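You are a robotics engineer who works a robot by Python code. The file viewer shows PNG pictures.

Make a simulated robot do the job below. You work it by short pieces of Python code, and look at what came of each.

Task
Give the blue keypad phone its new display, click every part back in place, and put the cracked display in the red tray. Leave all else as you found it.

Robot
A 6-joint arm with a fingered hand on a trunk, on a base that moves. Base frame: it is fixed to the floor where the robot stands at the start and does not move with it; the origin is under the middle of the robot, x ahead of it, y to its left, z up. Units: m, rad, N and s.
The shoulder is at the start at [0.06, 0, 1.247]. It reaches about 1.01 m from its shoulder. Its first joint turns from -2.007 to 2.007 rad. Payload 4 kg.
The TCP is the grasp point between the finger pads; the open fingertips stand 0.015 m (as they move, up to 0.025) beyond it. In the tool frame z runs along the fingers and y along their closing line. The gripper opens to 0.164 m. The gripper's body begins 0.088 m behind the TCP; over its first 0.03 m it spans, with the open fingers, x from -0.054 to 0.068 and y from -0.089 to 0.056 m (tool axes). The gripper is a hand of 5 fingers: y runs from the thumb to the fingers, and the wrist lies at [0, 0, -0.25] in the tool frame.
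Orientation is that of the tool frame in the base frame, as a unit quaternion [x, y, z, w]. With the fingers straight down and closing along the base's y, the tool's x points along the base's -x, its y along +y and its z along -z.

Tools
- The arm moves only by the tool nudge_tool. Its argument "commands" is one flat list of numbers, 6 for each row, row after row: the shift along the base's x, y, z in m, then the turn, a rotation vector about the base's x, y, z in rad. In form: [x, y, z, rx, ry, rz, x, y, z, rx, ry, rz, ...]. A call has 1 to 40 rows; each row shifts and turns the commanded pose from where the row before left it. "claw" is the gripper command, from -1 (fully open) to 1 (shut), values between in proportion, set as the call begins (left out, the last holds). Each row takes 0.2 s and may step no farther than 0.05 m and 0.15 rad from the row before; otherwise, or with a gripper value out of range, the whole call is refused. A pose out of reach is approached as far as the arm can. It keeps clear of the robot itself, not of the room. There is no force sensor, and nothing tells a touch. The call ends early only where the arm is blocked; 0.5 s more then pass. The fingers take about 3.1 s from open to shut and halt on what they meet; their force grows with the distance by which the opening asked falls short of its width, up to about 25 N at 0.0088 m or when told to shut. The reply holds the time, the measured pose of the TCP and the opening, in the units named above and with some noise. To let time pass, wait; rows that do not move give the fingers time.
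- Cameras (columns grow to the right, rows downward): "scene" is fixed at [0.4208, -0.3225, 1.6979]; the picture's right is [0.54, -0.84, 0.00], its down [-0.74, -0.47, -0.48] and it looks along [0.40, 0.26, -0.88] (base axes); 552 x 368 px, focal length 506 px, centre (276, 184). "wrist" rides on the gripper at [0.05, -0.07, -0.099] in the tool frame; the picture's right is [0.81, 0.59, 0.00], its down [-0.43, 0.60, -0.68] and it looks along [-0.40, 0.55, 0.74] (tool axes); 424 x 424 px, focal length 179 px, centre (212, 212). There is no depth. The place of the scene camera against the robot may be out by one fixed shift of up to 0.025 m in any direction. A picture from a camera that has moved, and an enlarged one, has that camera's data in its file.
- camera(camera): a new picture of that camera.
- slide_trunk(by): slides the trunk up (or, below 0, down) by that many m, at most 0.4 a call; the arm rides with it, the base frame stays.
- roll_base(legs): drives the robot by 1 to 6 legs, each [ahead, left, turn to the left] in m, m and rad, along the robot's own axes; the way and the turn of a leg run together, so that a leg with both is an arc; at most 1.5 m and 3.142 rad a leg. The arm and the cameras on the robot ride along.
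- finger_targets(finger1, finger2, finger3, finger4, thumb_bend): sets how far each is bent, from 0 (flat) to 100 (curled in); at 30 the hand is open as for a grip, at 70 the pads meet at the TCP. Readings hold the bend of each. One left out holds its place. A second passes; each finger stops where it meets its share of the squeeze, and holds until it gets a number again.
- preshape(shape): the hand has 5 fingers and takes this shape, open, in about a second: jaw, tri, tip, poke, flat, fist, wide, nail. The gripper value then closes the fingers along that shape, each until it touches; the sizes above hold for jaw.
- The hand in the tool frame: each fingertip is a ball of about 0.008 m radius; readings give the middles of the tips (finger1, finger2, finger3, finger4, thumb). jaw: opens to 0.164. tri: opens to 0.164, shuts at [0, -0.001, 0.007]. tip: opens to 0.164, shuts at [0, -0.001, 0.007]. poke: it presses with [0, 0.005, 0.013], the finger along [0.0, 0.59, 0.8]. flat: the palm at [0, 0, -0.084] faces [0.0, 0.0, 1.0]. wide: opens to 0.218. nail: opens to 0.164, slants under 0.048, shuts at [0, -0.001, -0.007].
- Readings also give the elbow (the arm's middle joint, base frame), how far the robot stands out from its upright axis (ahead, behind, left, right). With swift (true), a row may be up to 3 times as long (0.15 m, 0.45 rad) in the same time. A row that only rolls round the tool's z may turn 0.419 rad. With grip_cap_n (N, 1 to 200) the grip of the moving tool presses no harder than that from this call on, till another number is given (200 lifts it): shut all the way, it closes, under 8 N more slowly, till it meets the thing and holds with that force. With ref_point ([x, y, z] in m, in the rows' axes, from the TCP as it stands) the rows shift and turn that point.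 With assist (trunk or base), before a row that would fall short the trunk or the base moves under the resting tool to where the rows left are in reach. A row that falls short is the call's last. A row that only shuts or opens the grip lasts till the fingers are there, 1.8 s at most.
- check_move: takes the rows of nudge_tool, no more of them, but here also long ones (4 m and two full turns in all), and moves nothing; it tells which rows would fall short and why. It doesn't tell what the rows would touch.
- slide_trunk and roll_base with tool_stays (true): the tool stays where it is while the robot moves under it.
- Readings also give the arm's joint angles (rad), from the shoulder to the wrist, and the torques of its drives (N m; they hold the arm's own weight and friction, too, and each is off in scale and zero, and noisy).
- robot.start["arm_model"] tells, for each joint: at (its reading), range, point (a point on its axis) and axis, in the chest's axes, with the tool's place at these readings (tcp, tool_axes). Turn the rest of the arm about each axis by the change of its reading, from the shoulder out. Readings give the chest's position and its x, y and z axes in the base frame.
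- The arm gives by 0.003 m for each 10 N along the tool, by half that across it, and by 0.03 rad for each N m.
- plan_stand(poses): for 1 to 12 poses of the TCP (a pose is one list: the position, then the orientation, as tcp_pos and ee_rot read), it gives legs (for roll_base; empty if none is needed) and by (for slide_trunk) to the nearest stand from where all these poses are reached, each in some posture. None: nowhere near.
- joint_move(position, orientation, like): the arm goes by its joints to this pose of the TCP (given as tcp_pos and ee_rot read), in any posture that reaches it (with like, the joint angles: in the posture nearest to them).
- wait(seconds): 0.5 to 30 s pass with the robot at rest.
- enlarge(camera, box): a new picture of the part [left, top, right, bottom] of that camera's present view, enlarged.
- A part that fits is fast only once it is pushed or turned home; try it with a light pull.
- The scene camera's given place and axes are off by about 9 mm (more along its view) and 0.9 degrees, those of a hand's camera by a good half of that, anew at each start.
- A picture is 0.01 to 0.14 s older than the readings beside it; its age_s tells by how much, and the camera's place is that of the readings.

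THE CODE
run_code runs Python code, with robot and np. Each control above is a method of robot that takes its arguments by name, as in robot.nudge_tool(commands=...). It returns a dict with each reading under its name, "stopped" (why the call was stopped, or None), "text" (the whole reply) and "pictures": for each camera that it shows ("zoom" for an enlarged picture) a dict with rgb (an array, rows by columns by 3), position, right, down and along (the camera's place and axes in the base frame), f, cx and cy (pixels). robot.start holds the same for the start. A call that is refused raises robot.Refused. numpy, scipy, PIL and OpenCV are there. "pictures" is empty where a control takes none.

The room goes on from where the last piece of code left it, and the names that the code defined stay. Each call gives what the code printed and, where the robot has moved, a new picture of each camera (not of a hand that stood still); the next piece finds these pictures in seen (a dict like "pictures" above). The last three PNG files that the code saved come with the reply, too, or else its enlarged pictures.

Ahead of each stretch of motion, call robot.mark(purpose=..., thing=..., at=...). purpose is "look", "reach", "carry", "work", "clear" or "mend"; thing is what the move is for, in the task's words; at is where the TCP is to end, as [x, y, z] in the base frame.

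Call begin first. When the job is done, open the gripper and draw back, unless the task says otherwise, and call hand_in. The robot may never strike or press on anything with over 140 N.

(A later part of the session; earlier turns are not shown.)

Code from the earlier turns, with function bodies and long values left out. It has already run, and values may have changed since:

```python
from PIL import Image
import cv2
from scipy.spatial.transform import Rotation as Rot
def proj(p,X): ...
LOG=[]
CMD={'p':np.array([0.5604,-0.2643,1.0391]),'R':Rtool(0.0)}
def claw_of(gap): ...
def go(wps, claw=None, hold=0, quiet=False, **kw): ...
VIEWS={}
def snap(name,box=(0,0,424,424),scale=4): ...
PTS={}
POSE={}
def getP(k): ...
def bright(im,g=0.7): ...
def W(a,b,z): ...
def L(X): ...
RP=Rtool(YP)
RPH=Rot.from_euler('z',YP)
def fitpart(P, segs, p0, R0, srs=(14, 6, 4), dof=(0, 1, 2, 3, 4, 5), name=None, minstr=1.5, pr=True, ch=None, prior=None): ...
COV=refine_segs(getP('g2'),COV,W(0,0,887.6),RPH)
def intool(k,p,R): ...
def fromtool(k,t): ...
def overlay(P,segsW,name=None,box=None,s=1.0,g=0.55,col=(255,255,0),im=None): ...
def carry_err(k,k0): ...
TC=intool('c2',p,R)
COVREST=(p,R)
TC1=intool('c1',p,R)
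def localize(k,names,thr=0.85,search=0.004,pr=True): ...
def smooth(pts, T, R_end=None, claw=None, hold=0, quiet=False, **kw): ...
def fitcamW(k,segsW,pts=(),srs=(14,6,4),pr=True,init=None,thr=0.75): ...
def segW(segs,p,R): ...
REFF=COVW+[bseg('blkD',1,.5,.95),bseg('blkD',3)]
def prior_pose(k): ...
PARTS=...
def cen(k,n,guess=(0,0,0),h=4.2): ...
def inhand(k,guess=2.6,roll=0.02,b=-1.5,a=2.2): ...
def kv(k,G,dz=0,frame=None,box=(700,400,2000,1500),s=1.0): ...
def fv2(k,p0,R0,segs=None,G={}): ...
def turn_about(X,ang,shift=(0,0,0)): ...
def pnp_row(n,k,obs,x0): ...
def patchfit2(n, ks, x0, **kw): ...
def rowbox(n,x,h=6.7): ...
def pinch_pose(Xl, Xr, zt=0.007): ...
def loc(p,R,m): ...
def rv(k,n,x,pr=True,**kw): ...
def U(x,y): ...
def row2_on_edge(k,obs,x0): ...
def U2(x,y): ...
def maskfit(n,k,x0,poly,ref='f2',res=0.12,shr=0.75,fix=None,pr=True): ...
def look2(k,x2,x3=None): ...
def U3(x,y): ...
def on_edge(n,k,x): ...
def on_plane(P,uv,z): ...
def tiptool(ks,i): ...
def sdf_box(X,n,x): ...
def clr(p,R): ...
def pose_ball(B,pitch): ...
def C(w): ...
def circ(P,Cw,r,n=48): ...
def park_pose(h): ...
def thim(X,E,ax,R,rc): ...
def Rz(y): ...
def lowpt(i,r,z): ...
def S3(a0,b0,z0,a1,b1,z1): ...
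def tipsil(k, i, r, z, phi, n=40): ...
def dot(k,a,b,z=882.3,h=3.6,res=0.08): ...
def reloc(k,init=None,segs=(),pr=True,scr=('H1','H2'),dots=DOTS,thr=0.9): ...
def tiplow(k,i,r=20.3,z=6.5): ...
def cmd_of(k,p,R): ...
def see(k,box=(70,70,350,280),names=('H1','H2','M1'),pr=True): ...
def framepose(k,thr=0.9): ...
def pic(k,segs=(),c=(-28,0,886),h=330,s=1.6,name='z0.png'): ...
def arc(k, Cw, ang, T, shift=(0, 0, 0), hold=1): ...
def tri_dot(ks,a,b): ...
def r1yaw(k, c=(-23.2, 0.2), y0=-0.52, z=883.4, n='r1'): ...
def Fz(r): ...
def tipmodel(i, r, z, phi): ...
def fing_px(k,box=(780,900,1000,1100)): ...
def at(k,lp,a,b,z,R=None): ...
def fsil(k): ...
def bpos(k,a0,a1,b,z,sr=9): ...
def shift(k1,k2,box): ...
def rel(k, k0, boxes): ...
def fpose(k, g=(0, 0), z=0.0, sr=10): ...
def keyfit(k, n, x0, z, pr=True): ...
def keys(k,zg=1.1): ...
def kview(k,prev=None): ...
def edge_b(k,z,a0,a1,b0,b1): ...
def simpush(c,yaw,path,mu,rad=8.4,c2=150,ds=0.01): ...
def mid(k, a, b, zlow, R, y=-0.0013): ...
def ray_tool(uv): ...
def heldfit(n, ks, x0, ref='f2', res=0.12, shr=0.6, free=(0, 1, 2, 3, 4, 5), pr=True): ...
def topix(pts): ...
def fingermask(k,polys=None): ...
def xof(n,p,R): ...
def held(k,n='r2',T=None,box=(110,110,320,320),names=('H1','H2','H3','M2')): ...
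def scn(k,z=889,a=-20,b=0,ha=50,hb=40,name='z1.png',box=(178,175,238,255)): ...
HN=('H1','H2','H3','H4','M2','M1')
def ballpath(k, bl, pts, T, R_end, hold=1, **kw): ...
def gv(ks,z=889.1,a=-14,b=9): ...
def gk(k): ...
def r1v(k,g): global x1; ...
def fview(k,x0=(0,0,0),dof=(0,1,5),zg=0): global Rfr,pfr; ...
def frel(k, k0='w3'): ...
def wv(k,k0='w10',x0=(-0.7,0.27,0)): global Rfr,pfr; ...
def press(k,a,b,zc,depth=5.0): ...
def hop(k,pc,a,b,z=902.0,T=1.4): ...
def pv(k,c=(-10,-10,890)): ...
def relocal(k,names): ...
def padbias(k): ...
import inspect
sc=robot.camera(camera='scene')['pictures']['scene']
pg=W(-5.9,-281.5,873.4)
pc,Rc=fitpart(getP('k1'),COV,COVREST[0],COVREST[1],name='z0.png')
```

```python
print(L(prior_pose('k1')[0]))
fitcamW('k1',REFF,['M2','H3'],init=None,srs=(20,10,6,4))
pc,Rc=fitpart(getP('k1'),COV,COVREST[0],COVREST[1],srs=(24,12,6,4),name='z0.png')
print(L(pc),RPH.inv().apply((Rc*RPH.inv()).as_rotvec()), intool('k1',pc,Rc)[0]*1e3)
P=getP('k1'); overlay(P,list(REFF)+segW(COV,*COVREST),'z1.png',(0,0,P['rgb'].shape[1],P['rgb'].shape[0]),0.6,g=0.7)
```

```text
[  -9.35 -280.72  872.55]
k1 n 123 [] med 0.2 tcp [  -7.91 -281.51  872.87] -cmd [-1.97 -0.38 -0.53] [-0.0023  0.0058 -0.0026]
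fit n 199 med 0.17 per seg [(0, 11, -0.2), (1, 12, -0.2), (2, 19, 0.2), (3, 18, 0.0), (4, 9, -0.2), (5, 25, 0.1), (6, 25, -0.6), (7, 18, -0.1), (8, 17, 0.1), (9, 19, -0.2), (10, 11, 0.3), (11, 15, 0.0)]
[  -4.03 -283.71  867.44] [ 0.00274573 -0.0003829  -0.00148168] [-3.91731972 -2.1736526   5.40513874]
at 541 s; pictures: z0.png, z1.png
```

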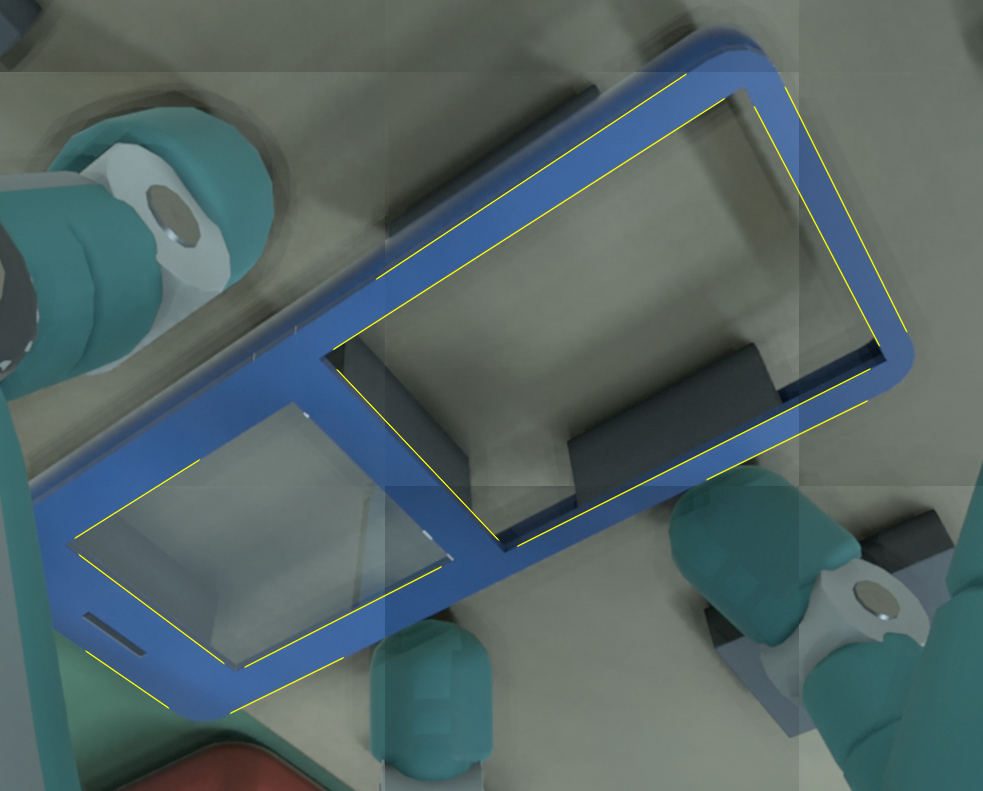

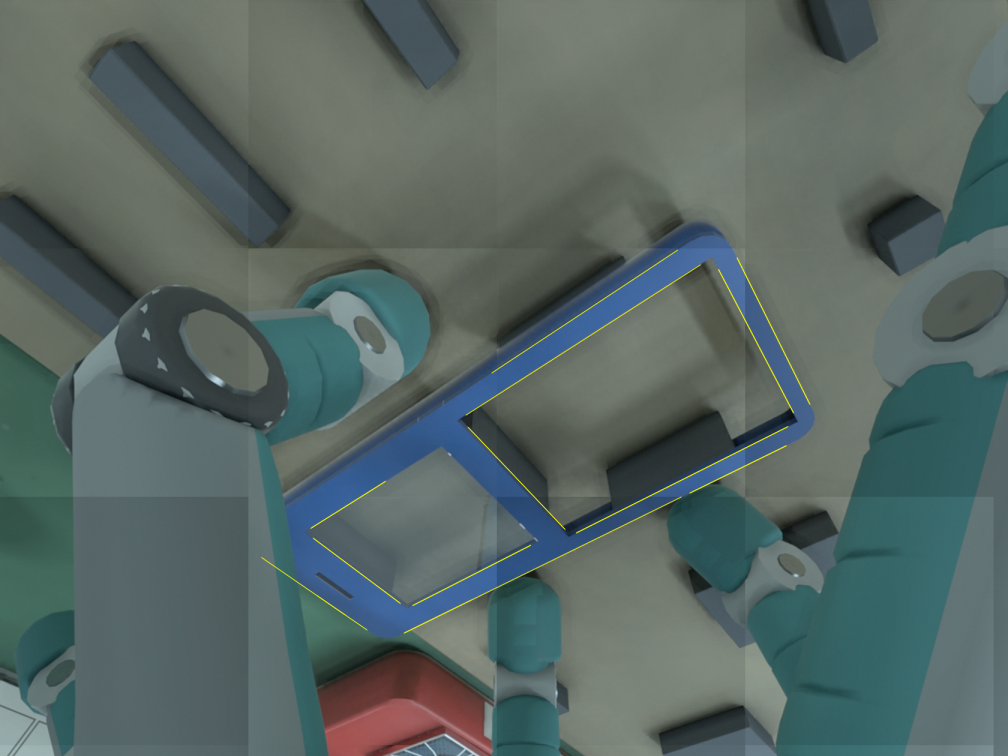

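```python
r=go([],claw=1,hold=1,grip_cap_n=15)
snap('k2',(70,70,350,280),6)
fitcamW('k2',REFF,['M2','H3'],init=POSE['k1'])
pc,Rc=fitpart(getP('k2'),COV,COVREST[0],COVREST[1],srs=(24,12,6,4),name='z0.png')
print(L(pc),RPH.inv().apply((Rc*RPH.inv()).as_rotvec()), intool('k2',pc,Rc)[0]*1e3)
```

```text
t 542.4 tcp [0.7217, -0.278, 0.8724] rot [-0.092, 0.996, -0.001, -0.002] gap 0.0518 stopped None
 tips [[0.1031, -0.0342, -0.0022], [0.0181, 0.0258, 0.0063], [-0.018, 0.0266, 0.0053], [-0.1035, -0.0337, -0.0033], [0.0005, -0.0341, 0.0056]] bend [14.0, 59.0, 58.0, 14.0, 57.0]
 q [0.504, 0.925, 0.0, 1.588, -0.007, 0.628, -2.255] tau [0.13, -25.17, -0.67, -6.72, -0.19, -0.01, 0.15] chest [0.1592, 0.0001, 1.2463] base [0.1594, 0.001, 0.001]
 cmd [ 0.725  -0.2786  0.8734] err mm [-3.3  0.6 -1. ] rot err [-0.0024  0.0038 -0.0025]
k2 n 119 [] med 0.19 tcp [  -7.49 -282.23  871.78] -cmd [-1.43 -1.02 -1.62] [-0.012   0.0111 -0.0131]
fit n 199 med 0.18 per seg [(0, 11, -0.3), (1, 12, -0.3), (2, 19, 0.2), (3, 18, 0.0), (4, 9, 0.0), (5, 25, 0.3), (6, 25, -0.6), (7, 18, -0.0), (8, 17, 0.1), (9, 19, -0.1), (10, 11, 0.3), (11, 15, -0.0)]
[  -4.03 -283.73  867.46] [ 0.00244856 -0.00028348 -0.0012407 ] [-3.53375818 -1.40395109  4.29899595]
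at 542 s; pictures: scene, wrist, z0.png
```

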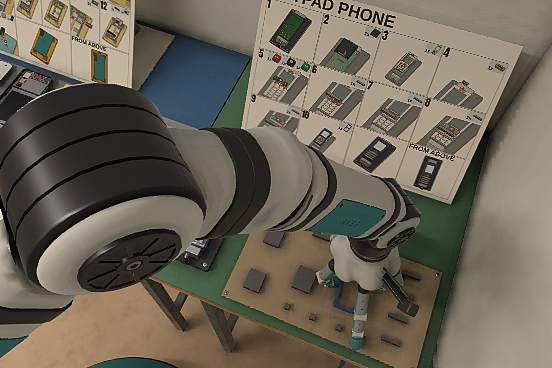

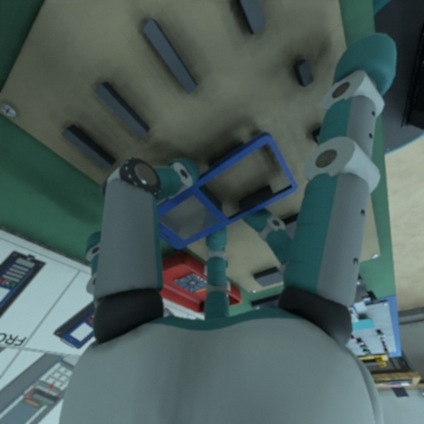

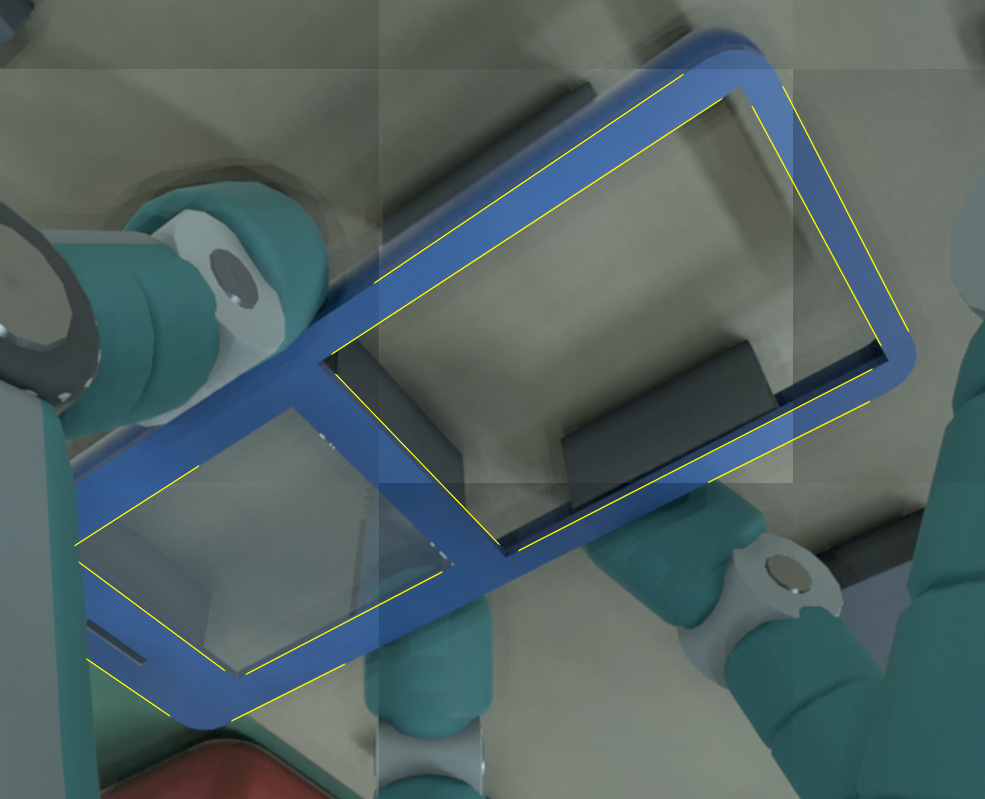

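```python
robot.mark(purpose='carry',thing='front cover',at=[float(x) for x in W(-3.5,2,893)])
r=smooth([CMD['p']+np.array([0,0,0.022])],1.2,hold=1)
snap('k3',(70,70,350,280),6)
POSE['k2x']=POSE['k2']
Tk2=intool('k2',pc,Rc)
POSE['k3']=carry_err('k3','k1')
p0,R0=fromtool('k3',Tk2)
pc,Rc=fitpart(getP('k3'),COV,p0,R0,srs=(24,12,6,4),name='z0.png')
TK=intool('k3',pc,Rc)
print(L(pc),RPH.inv().apply((Rc*RPH.inv()).as_rotvec()), TK[0]*1e3)
```

```text
t 544.2 tcp [0.7222, -0.2788, 0.8956] rot [-0.092, 0.996, -0.001, -0.003] gap 0.0523 stopped None
 tips [[0.1002, -0.0328, 0.0001], [0.0181, 0.0258, 0.0063], [-0.0189, 0.0258, 0.0049], [-0.0902, -0.0297, 0.0054], [0.0005, -0.0341, 0.0056]] bend [16.0, 59.0, 58.0, 26.0, 57.0]
 q [0.504, 0.878, 0.0, 1.606, -0.005, 0.658, -2.255] tau [0.61, -25.6, -0.67, -6.58, -0.16, -0.11, 0.09] chest [0.1592, 0.0001, 1.2463] base [0.1594, 0.001, 0.001]
 cmd [ 0.725  -0.2786  0.8954] err mm [-2.8 -0.2  0.2] rot err [-0.0026  0.0058 -0.0025]
fit n 200 med 0.29 per seg [(0, 11, 0.3), (1, 12, 0.9), (2, 19, 0.3), (3, 18, -0.2), (4, 9, -0.6), (5, 25, -0.0), (6, 25, -0.7), (7, 18, 0.3), (8, 18, -0.2), (9, 19, -0.5), (10, 11, 0.3), (11, 15, 0.3)]
[  -4.26 -283.35  890.69] [0.01578216 0.00013682 0.00818008] [-3.67253104 -1.81489638  4.16171077]
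at 544 s; pictures: scene, wrist, z0.png
```

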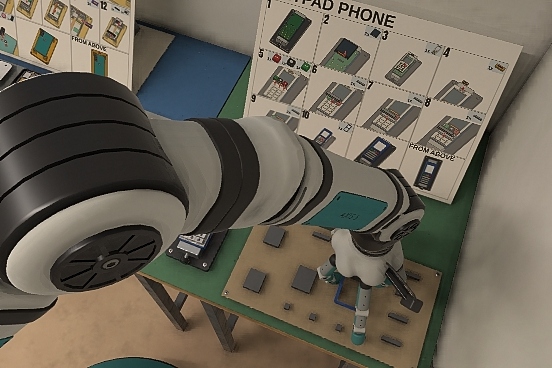

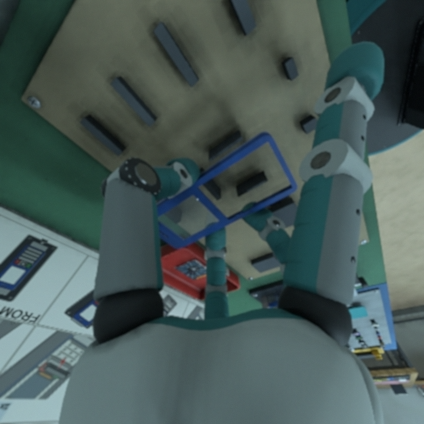

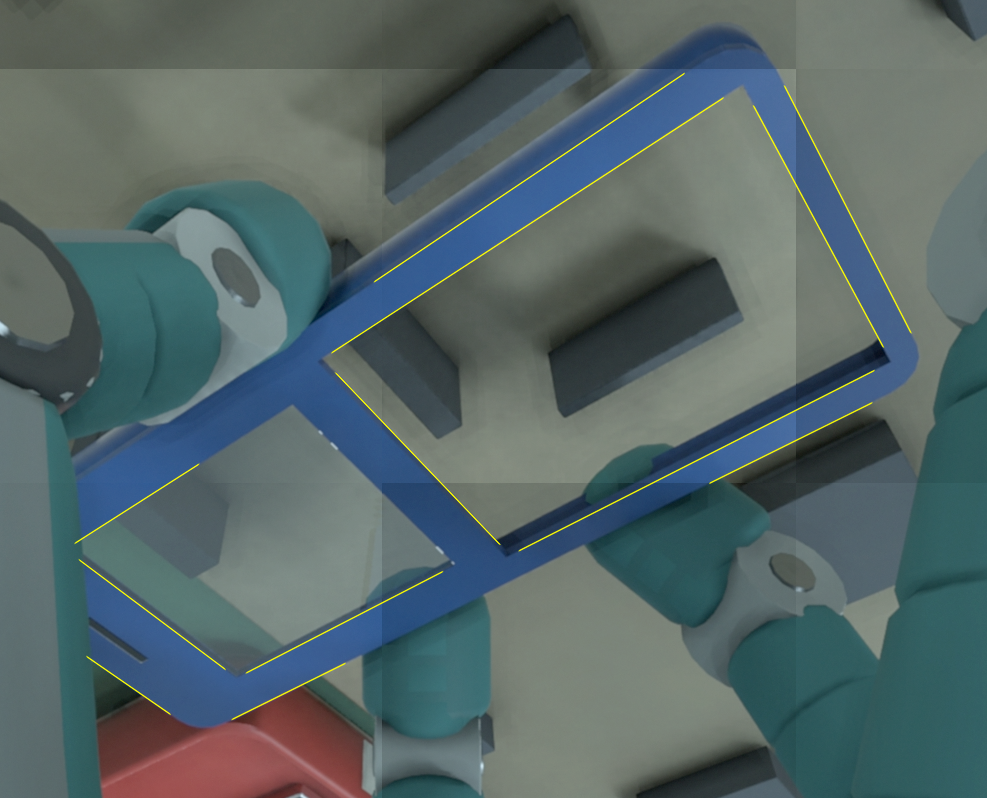

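```python
def cov_cmd(k,T,a,b,z,Rt=RPH):
    R_t=Rt*T[1].inv(); p_t=W(a,b,z)-R_t.apply(T[0])
    cR=(R_t*POSE[k][1].inv())*VIEWS[k]['cmd'][1]
    return cmd_of(k,p_t,R_t),cR
pt,Rt=cov_cmd('p11',TK,0,0,887.6+14)
print(L(pt),RPH.inv().apply((Rt*RP.inv()).as_rotvec()))
l=L(pt); l0=L(CMD['p'])
r=smooth([W(l0[0],l0[1]+35,l0[2]+22),W(l[0],-120,930),W(l[0],l[1]-14,929),W(l[0],l[1],919),pt],4.0,R_end=Rt,hold=1)
see('k4',names=HN)
p0,R0=fromtool('k4',TK)
pc,Rc=fitpart(getP('k4'),COV,p0,R0,srs=(10,6,4),name='z0.png')
TK4=intool('k4',pc,Rc)
print(L(pc),RPH.inv().apply((Rc*RPH.inv()).as_rotvec()), TK4[0]*1e3,(TK4[1]*TK[1].inv()).as_rotvec())
```

```text
[  0.09   1.17 906.21] [-0.01423612  0.00132455 -0.00876368]
t 549.2 tcp [0.6748, 0.0009, 0.9055] rot [-0.087, 0.996, -0.005, -0.002] gap 0.0519 stopped None
 tips [[0.1002, -0.0328, 0.0001], [0.019, 0.0255, 0.0058], [-0.0193, 0.0246, 0.0058], [-0.0886, -0.029, 0.005], [0.0001, -0.0342, 0.0054]] bend [16.0, 59.0, 58.0, 27.0, 57.0]
 q [-0.005, 0.653, 0.0, 2.04, -0.026, 0.452, -1.716] tau [0.6, -20.52, -0.96, -5.23, -0.1, -0.06, 0.08] chest [0.1601, 0.0005, 1.2461] base [0.1594, 0.001, 0.001]
 cmd [0.6784 0.0003 0.9062] err mm [-3.6  0.6 -0.7] rot err [ 0.0039  0.0043 -0.0038]
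k4 t 549.2 tcp [ -3.82   2.47 905.32] err [-0.53  0.01  0.08] rot [-0.      0.0001 -0.    ] ['H1'] [16.0, 59.0, 58.0, 27.0, 57.0] [0.6, -20.52, -0.96, -5.23, -0.1, -0.06, 0.08]
fit n 189 med 0.14 per seg [(0, 11, -0.3), (1, 12, -0.0), (2, 19, 0.0), (3, 18, -0.0), (4, 9, -0.0), (5, 25, 0.1), (6, 25, -0.0), (7, 12, -0.4), (8, 13, 1.0), (9, 19, -0.0), (10, 11, 0.1), (11, 15, -0.0)]
[ -0.15  -0.06 900.92] [0.00600007 0.01389879 0.0008452 ] [-3.71826123 -2.44138905  4.39889633] [ 0.00261848  0.01457718 -0.00275981]
at 549 s; pictures: scene, wrist, z0.png
```

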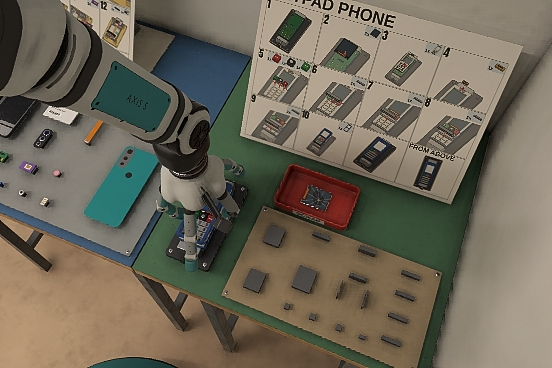

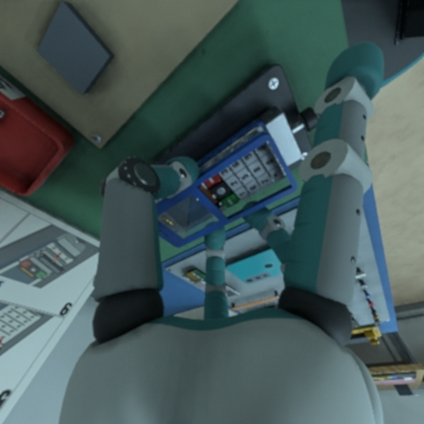

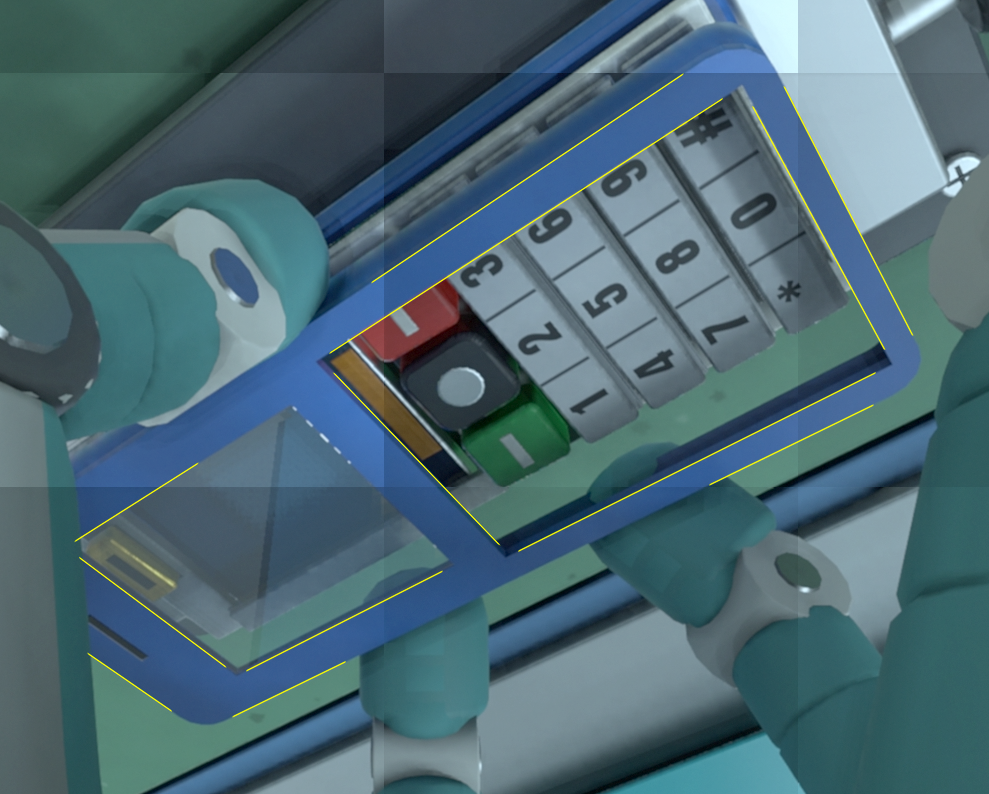

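```python
print({n:np.round(L(v),1) for n,v in PTS.items()})
P=getP('k4')
print({n:np.round(proj(P,PTS[n])) for n in PTS}, P['rgb'].shape)
im=bright(P['rgb']); Image.fromarray(cv2.resize(im,None,fx=0.65,fy=0.65,interpolation=cv2.INTER_AREA)).save('z0.png')
```

```text
{'H1': array([-79.5, -33.4, 856.4]), 'H2': array([-79.6,  32.8, 856.4]), 'H3': array([ 79.3, -33.1, 856.4]), 'M1': array([-108.6,  -87.2,  851.3]), 'crack': array([ 28.5,  -3.1, 883. ]), 'red': array([-10.2, -14.2, 889.1]), 'green': array([-10.1,  14. , 889.1]), 'black': array([-10.3,  -0. , 889.2]), 'Dnr': array([ -95.8, -142.4,  862.6]), 'Dfr': array([ -48.7, -142.3,  861. ]), 'Dfl': array([ -48.9, -103. ,  860.6]), 'Dnl': array([ -95.9, -103.3,  861.6]), 'M2': array([ 58.8, -87.2, 851.3]), 'M3': array([  58.2, -409.3,  851.3]), 'k3': array([-22.9, -13.1, 889. ]), 'k2': array([-22.9,  -0.3, 889.1]), 'k1': array([-22.8,  12.6, 889. ]), 'k6': array([-32.9, -13.2, 889. ]), 'k5': array([-32.7,  -0.1, 889. ]), 'k9': array([-43., -13., 889.]), 'k8': array([-42.9,  -0.1, 889. ]), 'k7': array([-42.8,  12.9, 889. ]), 'kh': array([-53.1, -13.1, 889. ]), 'k0': array([-53.2,   0. , 888.9]), 'ks': array([-51.9,  12.9, 888.9]), 'slot': array([ 54.6,  -0.2, 887.6]), 'Wfr': array([ 45.2, -17.7, 888.2]), 'Wnl': array([  4.8,  19.1, 885.5]), 'Kfr': array([ -3.2, -20.8, 888.1]), 'Knr': array([-58.3, -20.4, 887.2]), 'H1b': array([-79.5, -33.4, 856.4]), 'M2b': array([ 58.8, -87.2, 851.3]), 'D1': array([  -2.8, -109.1,  859.5]), 'D2': array([  31.8, -109.1,  859.5]), 'D3': array([  31.8, -137.9,  859.5]), 'Mc': array([ 63.5, -82.5, 850.3]), 'ear': array([ 54.8,  -0.4, 885.9]), 'p11': array([-10.4, -13.5, 879.3]), 'p12': array([-10.4,  -0.1, 879.3]), 'p13': array([-10.3,  13.6, 879.3]), 'p21': array([-22.8, -13.6, 879.3]), 'p22':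 array([-22.8,   0.1, 879.3]), 'p23': array([-22.8,  13.4, 879.3]), 'p31': array([-33.1, -13.5, 879.3]), 'p32': array([-33. ,  -0. , 879.3]), 'p33': array([-32.9,  13.5, 879.3]), 'p41': array([-43.1, -13.5, 879.3]), 'p42': array([-43. ,   0.1, 879.3]), 'p43': array([-43.1,  13.4, 879.3]), 'p51': array([-53.2, -13.4, 879.3]), 'p52': array([-53.2,   0.1, 879.3]), 'p53': array([-53.2,  13.5, 879.3]), 'N1': array([-108.3,  104.9,  851.3]), 'H4': array([ 79.2,  33.2, 856.4])}
{'H1': array([1219.,   79.]), 'H2': array([1406.,  514.]), 'H3': array([374., 746.]), 'M1': array([1261., -841.]), 'crack': array([685., 815.]), 'red': array([841., 656.]), 'green': array([960., 792.]), 'black': array([905., 728.]), 'Dnr': array([  651., -2242.]), 'Dfr': array([  167., -1114.]), 'Dfl': array([ 585., -423.]), 'Dnl': array([ 1041., -1046.]), 'M2': array([158., 415.]), 'M3': array([18428., 16042.]), 'k3': array([927., 609.]), 'k2': array([983., 679.]), 'k1': array([1032.,  742.]), 'k6': array([996., 564.]), 'k5': array([1048.,  640.]), 'k9': array([1069.,  518.]), 'k8': array([1120.,  597.]), 'k7': array([1166.,  669.]), 'kh': array([1147.,  466.]), 'k0': array([1198.,  551.]), 'ks': array([1232.,  632.]), 'slot': array([576., 919.]), 'Wfr': array([531., 830.]), 'Wnl': array([895., 844.]), 'Kfr': array([767., 645.]), 'Knr': array([1157.,  379.]), 'H1b': array([1219.,   78.]), 'M2b': array([158., 415.]), 'D1': array([237., -84.]), 'D2': array([ 71., 151.]), 'D3': array([-205., -111.]), 'Mc': array([174., 457.]), 'ear': array([575., 912.]), 'p11': array([846., 620.]), 'p12': array([903., 687.]), 'p13': array([955., 749.]), 'p21': array([921., 569.]), 'p22': array([977., 642.]), 'p23': array([1027.,  706.]), 'p31': array([987., 525.]), 'p32': array([1041.,  602.]), 'p33': array([1089.,  671.]),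 'p41': array([1056.,  479.]), 'p42': array([1108.,  561.]), 'p43': array([1155.,  632.]), 'p51': array([1131.,  430.]), 'p52': array([1180.,  516.]), 'p53': array([1224.,  593.]), 'N1': array([1690.,  718.]), 'H4': array([640., 950.])} (1260, 1680, 3)
at 549 s; pictures: z0.png
```

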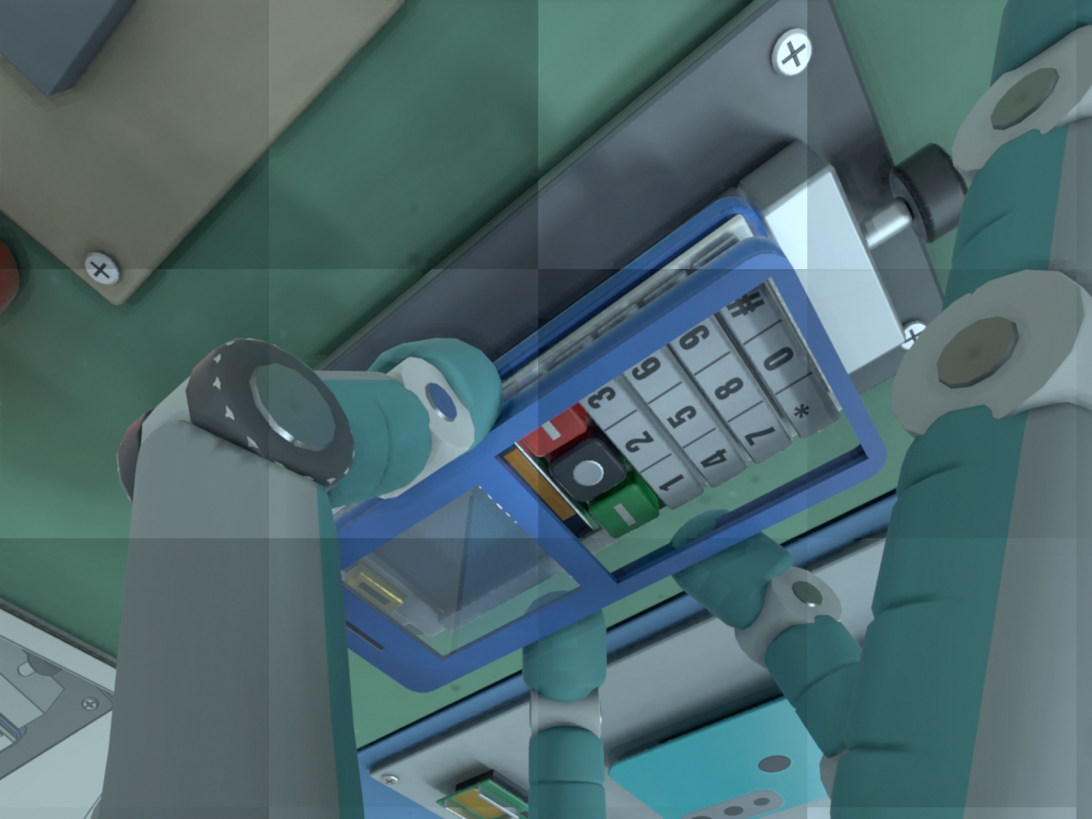

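```python
CN=['H1','H1b','M2','M2b','Mc','k2','k5','k8','k0','black']
def covsee(k,T,new=True,name='z0.png'):
    if new: snap(k,(70,70,350,280),6)
    localize(k,CN,thr=0.62,pr=True)
    p0,R0=fromtool(k,T)
    pc,Rc=fitpart(getP(k),COV,p0,R0,srs=(10,6,4),name=name)
    Tn=intool(k,pc,Rc); r=VIEWS[k]['read']
    print(k,'cover',np.round(L(pc)-np.array([0,0,887.6]),2),'rot',np.round(RPH.inv().apply((Rc*RPH.inv()).as_rotvec()),4),'intool',np.round(Tn[0]*1e3,2),np.round(RPH.inv().apply(RP.apply((Tn[1]*TK[1].inv()).as_rotvec())),4),'tau',r['joint torques'],r['bend'])
    return Tn
TK4=covsee('k4',TK4,new=False)
# the same fit in k3, from the k4 result, and the original seat views for reference
p0,R0=fromtool('k3',TK4); pc3,Rc3=fitpart(getP('k3'),COV,p0,R0,srs=(6,4)); T3=intool('k3',pc3,Rc3); print(T3[0]*1e3,RPH.inv().apply(RP.apply((T3[1]*TK[1].inv()).as_rotvec())))
for k in ['g2','g1']:
    pcg,Rcg=fitpart(getP(k),COV,W(0,0,887.6),RPH,srs=(8,6,4)); print(k,L(pcg),RPH.inv().apply((Rcg*RPH.inv()).as_rotvec()))
```

```text
k4 H1:0.96 H1b:0.98 M2b:0.94 Mc:0.99 k2:0.99 k5:0.99 k8:0.98 k0:0.67 black:0.99
k4 tcp [ -3.79   2.43 905.4 ] -cmd [-4.04  0.52 -0.81] rot [-0.0094  0.0052 -0.012 ] res {'H1': [0.3, 0.2], 'H1b': [0.2, -0.2], 'M2b': [0.0, -0.0], 'Mc': [-0.0, 0.3], 'k2': [0.0, -0.1], 'k5': [-0.1, -0.1], 'k8': [-0.2, -0.1], 'k0': [-0.3, -0.2], 'black': [0.1, 0.2]}
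fit n 189 med 0.14 per seg [(0, 11, -0.3), (1, 12, -0.0), (2, 19, 0.0), (3, 18, -0.0), (4, 9, -0.0), (5, 25, 0.1), (6, 25, -0.1), (7, 12, -0.4), (8, 13, 1.0), (9, 19, -0.0), (10, 11, 0.1), (11, 15, -0.0)]
k4 cover [-0.12 -0.1  13.4 ] rot [0.0062 0.0141 0.0013] intool [-3.72 -2.44  4.4 ] [-0.0026  0.0146  0.0028] tau [0.6, -20.52, -0.96, -5.23, -0.1, -0.06, 0.08] [16.0, 59.0, 58.0, 27.0, 57.0]
fit n 200 med 0.3 per seg [(0, 11, 0.3), (1, 12, 0.9), (2, 19, 0.3), (3, 18, -0.2), (4, 9, -0.6), (5, 25, -0.0), (6, 25, -0.7), (7, 18, 0.3), (8, 18, -0.2), (9, 19, -0.5), (10, 11, 0.3), (11, 15, 0.4)]
[-3.67249567 -1.81558614  4.16226014] [-0.00008549  0.00008582  0.00001246]
fit n 189 med 0.12 per seg [(0, 11, -0.0), (1, 12, 0.1), (2, 19, 0.0), (3, 18, 0.7), (4, 9, -0.0), (5, 25, -0.1), (6, 25, -0.0), (7, 18, -0.6), (8, 7, -0.8), (9, 19, 0.0), (10, 11, 0.0), (11, 15, 0.1)]
g2 [  0.08   0.02 887.56] [0.00056032 0.00077143 0.00037801]
fit n 190 med 0.16 per seg [(0, 11, -0.2), (1, 12, 0.1), (2, 19, -0.0), (3, 18, 1.0), (4, 9, -0.0), (5, 25, 0.0), (6, 25, 0.0), (7, 18, -0.4), (8, 8, -0.7), (9, 19, -0.1), (10, 11, 0.0), (11, 15, 0.0)]
g1 [  0.09   0.03 887.55] [ 0.00176867 -0.00007815  0.00042477]
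at 549 s; pictures: z0.png
```

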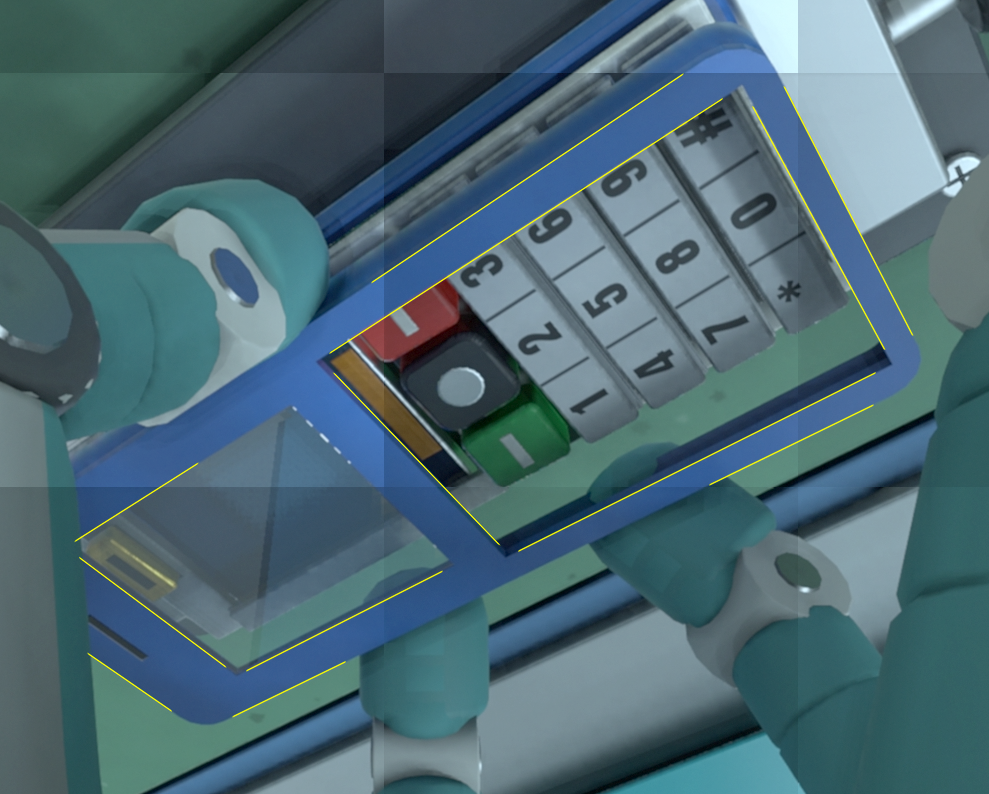

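```python
print(PARTS)
pt,Rt=cov_cmd('k4',TK4,0,0,887.6+6.5)
print(L(pt)-L(CMD['p']),RPH.inv().apply((Rt*CMD['R'].inv()).as_rotvec()))
r=smooth([pt],1.0,R_end=Rt,hold=1,quiet=True)
TK5=covsee('k5',TK4)
```

```text
{'red': (-10.2, -14, 889.1, 5.6, 5.4), 'black': (-10.2, 0, 889.1, 5.6, 5.4), 'green': (-10.2, 14, 889.1, 5.6, 5.4), 'r1': (-22.9, 0, 889.0, 4.6, 20.2), 'r2': (-32.9, 0, 889.0, 4.6, 20.2), 'r3': (-42.9, 0, 889.0, 4.6, 20.2), 'r4': (-52.9, 0, 889.0, 4.6, 20.2), 'ear': (54.85, -0.37, 885.9, 2.2, 6.5), 'strip': (2.5, 0, 883.0, 3.2, 12.6), 'stripR': (2.5, -8, 883.0, 3.2, 4.6)}
[ 0.13  0.09 -6.95] [-0.00618688 -0.01413268 -0.00134051]
k5 H1:0.91 H1b:0.95 M2:0.66 M2b:0.97 Mc:0.99 k2:0.99 k5:0.99 k8:0.99 k0:0.73 black:0.99
k5 tcp [ -3.64   1.69 898.93] -cmd [-3.87 -0.29 -0.33] rot [-0.0207 -0.0143 -0.0114] res {'H1': [0.2, 0.4], 'H1b': [0.2, 0.1], 'M2': [5.5, 3.3], 'M2b': [-0.7, -0.5], 'Mc': [-1.2, -0.4], 'k2': [-0.1, -0.0], 'k5': [-0.3, -0.1], 'k8': [-0.4, -0.0], 'k0': [0.9, -0.9], 'black': [-0.3, 0.1]}
fit n 181 med 0.23 per seg [(0, 11, -0.0), (1, 12, -0.3), (2, 19, 0.1), (3, 5, 0.6), (4, 9, 0.0), (5, 25, 0.2), (6, 25, -0.9), (7, 13, -0.6), (8, 17, 0.6), (9, 19, -0.0), (10, 11, 0.3), (11, 15, -0.3)]
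k5 cover [ 0.11 -0.82  6.87] rot [-0.0037 -0.0124 -0.0027] intool [-3.71 -2.38  4.56] [-0.001   0.0075 -0.0021] tau [0.18, -19.96, -0.51, -5.45, -0.24, 0.11, 0.15] [16.0, 59.0, 58.0, 27.0, 57.0]
at 551 s; pictures: scene, wrist, z0.png
```

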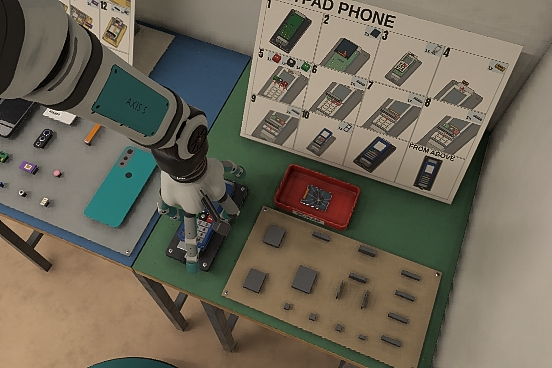

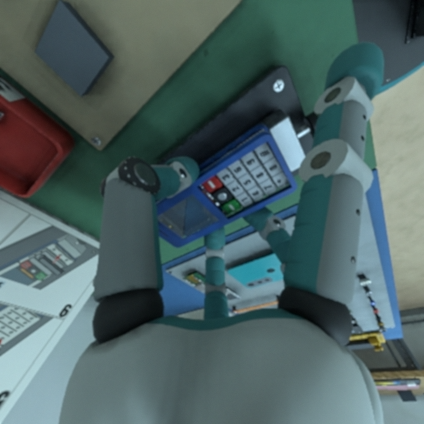

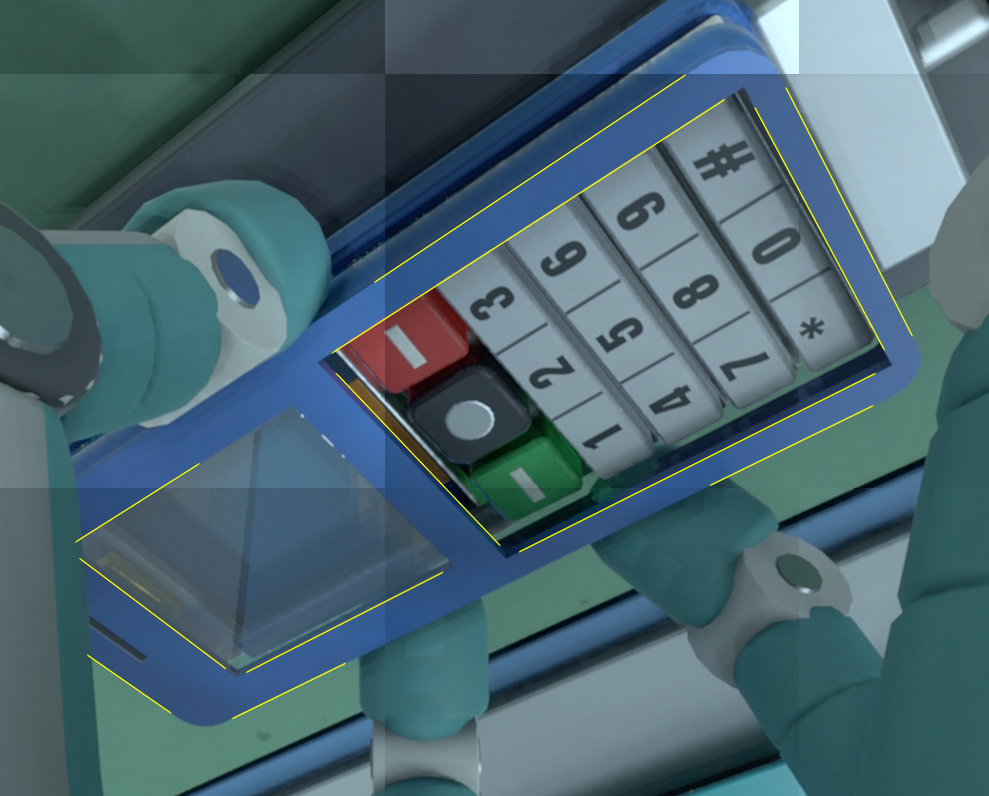

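```python
CN=['H1','H1b','M2b','Mc','k2','k5','k8','black']
localize('k5',CN,thr=0.62)
for i,k in enumerate(['k3','k4','k5']):
    im=bright(VIEWS[k]['rgb'])
    Image.fromarray(im[280:1100,480:1420]).save(f'z{i}.png')
```

```text
k5 H1:0.91 H1b:0.95 M2b:0.97 Mc:0.99 k2:0.99 k5:0.99 k8:0.99 black:0.99
k5 tcp [ -3.6    1.68 898.92] -cmd [-3.82 -0.3  -0.33] rot [-0.0217 -0.0141 -0.0122] res {'H1': [0.1, 0.3], 'H1b': [0.1, -0.0], 'M2b': [0.2, 0.1], 'Mc': [-0.5, 0.2], 'k2': [0.1, -0.1], 'k5': [0.0, -0.2], 'k8': [-0.2, -0.2], 'black': [-0.0, 0.1]}
at 551 s; pictures: z0.png, z1.png, z2.png
```

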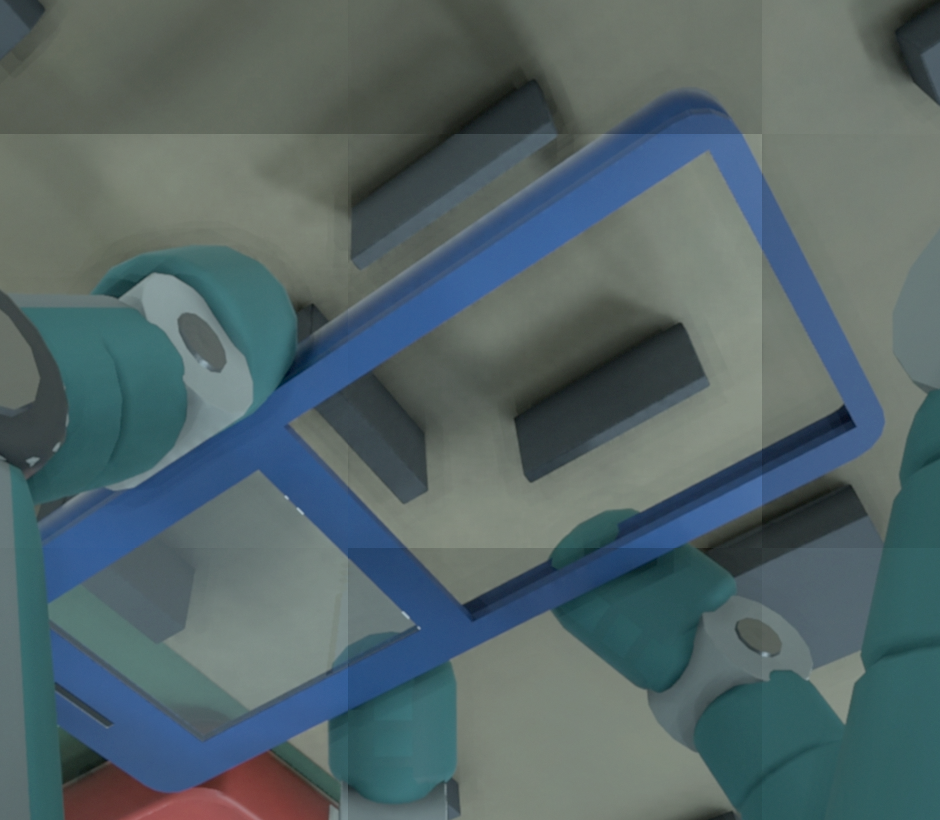

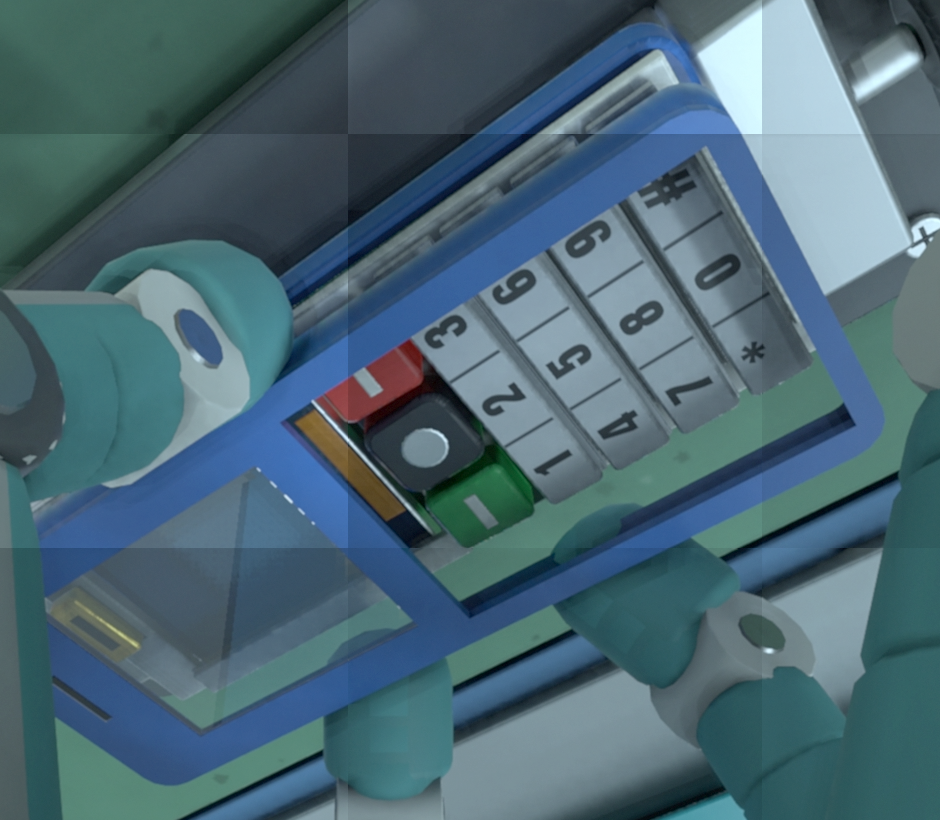

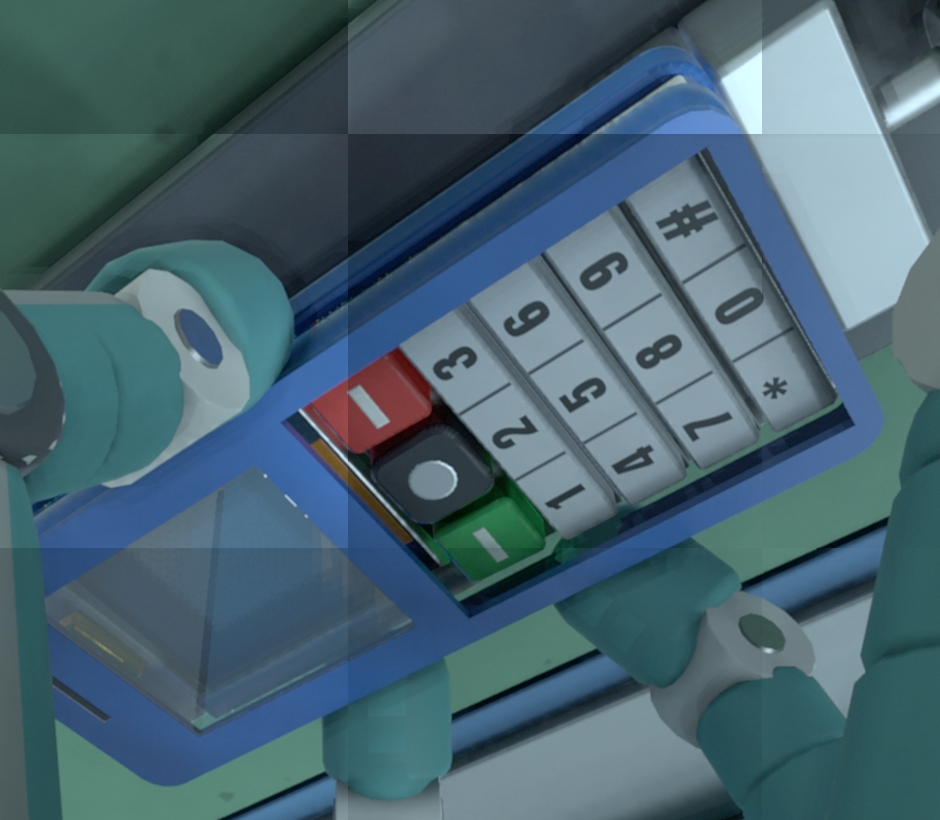

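```python
TKm=((TK4[0]+TK5[0])/2, TK4[1]*Rot.from_rotvec((TK4[1].inv()*TK5[1]).as_rotvec()/2))
pc,Rc=fromtool('k5',TKm); print(L(pc),RPH.inv().apply((Rc*RPH.inv()).as_rotvec()))
def cov_step(k,T,a,b,z,g=0.7,gl=0.85):
    pc,Rc=fromtool(k,T); l=L(pc); rv=RPH.inv().apply((Rc*RPH.inv()).as_rotvec())
    Rt=Rot.from_rotvec(RPH.apply(rv*(1-g)))*RPH
    return cov_cmd(k,T,l[0]+(a-l[0])*gl,l[1]+(b-l[1])*gl,z,Rt)
pt,Rt=cov_step('k5',TKm,0,0,887.6+3.8)
print(L(pt)-L(CMD['p']),RPH.inv().apply((Rt*CMD['R'].inv()).as_rotvec()))
l=L(pt);l0=L(CMD['p'])
r=smooth([W(l[0],l[1],l0[2]-1.2),pt],1.0,R_end=Rt,hold=1,quiet=True)
TK6=covsee('k6',TKm)
pc,Rc=fromtool('k6',TKm); print('by the grip',L(pc),RPH.inv().apply((Rc*RPH.inv()).as_rotvec()))
```

```text
[  0.15  -0.87 894.55] [-0.00547231 -0.00866456 -0.00107627]
[-0.13  0.75 -3.13] [0.00383062 0.00606519 0.00075339]
k6 H1:0.90 H1b:0.94 M2b:0.97 Mc:0.99 k2:1.00 k5:0.99 k8:0.99 black:1.00
k6 tcp [ -4.     2.63 894.62] -cmd [-4.13 -0.15 -1.51] rot [-0.0178 -0.003  -0.0099] res {'H1': [0.3, 0.2], 'H1b': [0.3, -0.2], 'M2b': [0.3, 0.1], 'Mc': [-0.2, 0.2], 'k2': [-0.1, 0.0], 'k5': [-0.2, -0.1], 'k8': [-0.3, -0.2], 'black': [-0.2, 0.1]}
fit n 181 med 0.13 per seg [(0, 11, -0.1), (1, 12, 0.0), (2, 19, -0.1), (3, 18, 0.4), (4, 9, -0.0), (5, 25, -0.0), (6, 24, 2.7), (7, 18, -1.1), (9, 19, 0.0), (10, 11, -0.0), (11, 15, 0.0)]
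k6 cover [-0.32  0.06  2.7 ] rot [-0.0053  0.0003 -0.0001] intool [-3.69 -2.45  4.38] [-0.0056  0.0088 -0.0009] tau [0.25, -20.4, -0.6, -4.98, -0.06, -0.05, 0.1] [16.0, 59.0, 58.0, 27.0, 57.0]
by the grip [ -0.3   0.1 890.2] [-0.00150056  0.00245774  0.00107912]
at 552 s; pictures: scene, wrist, z0.png
```

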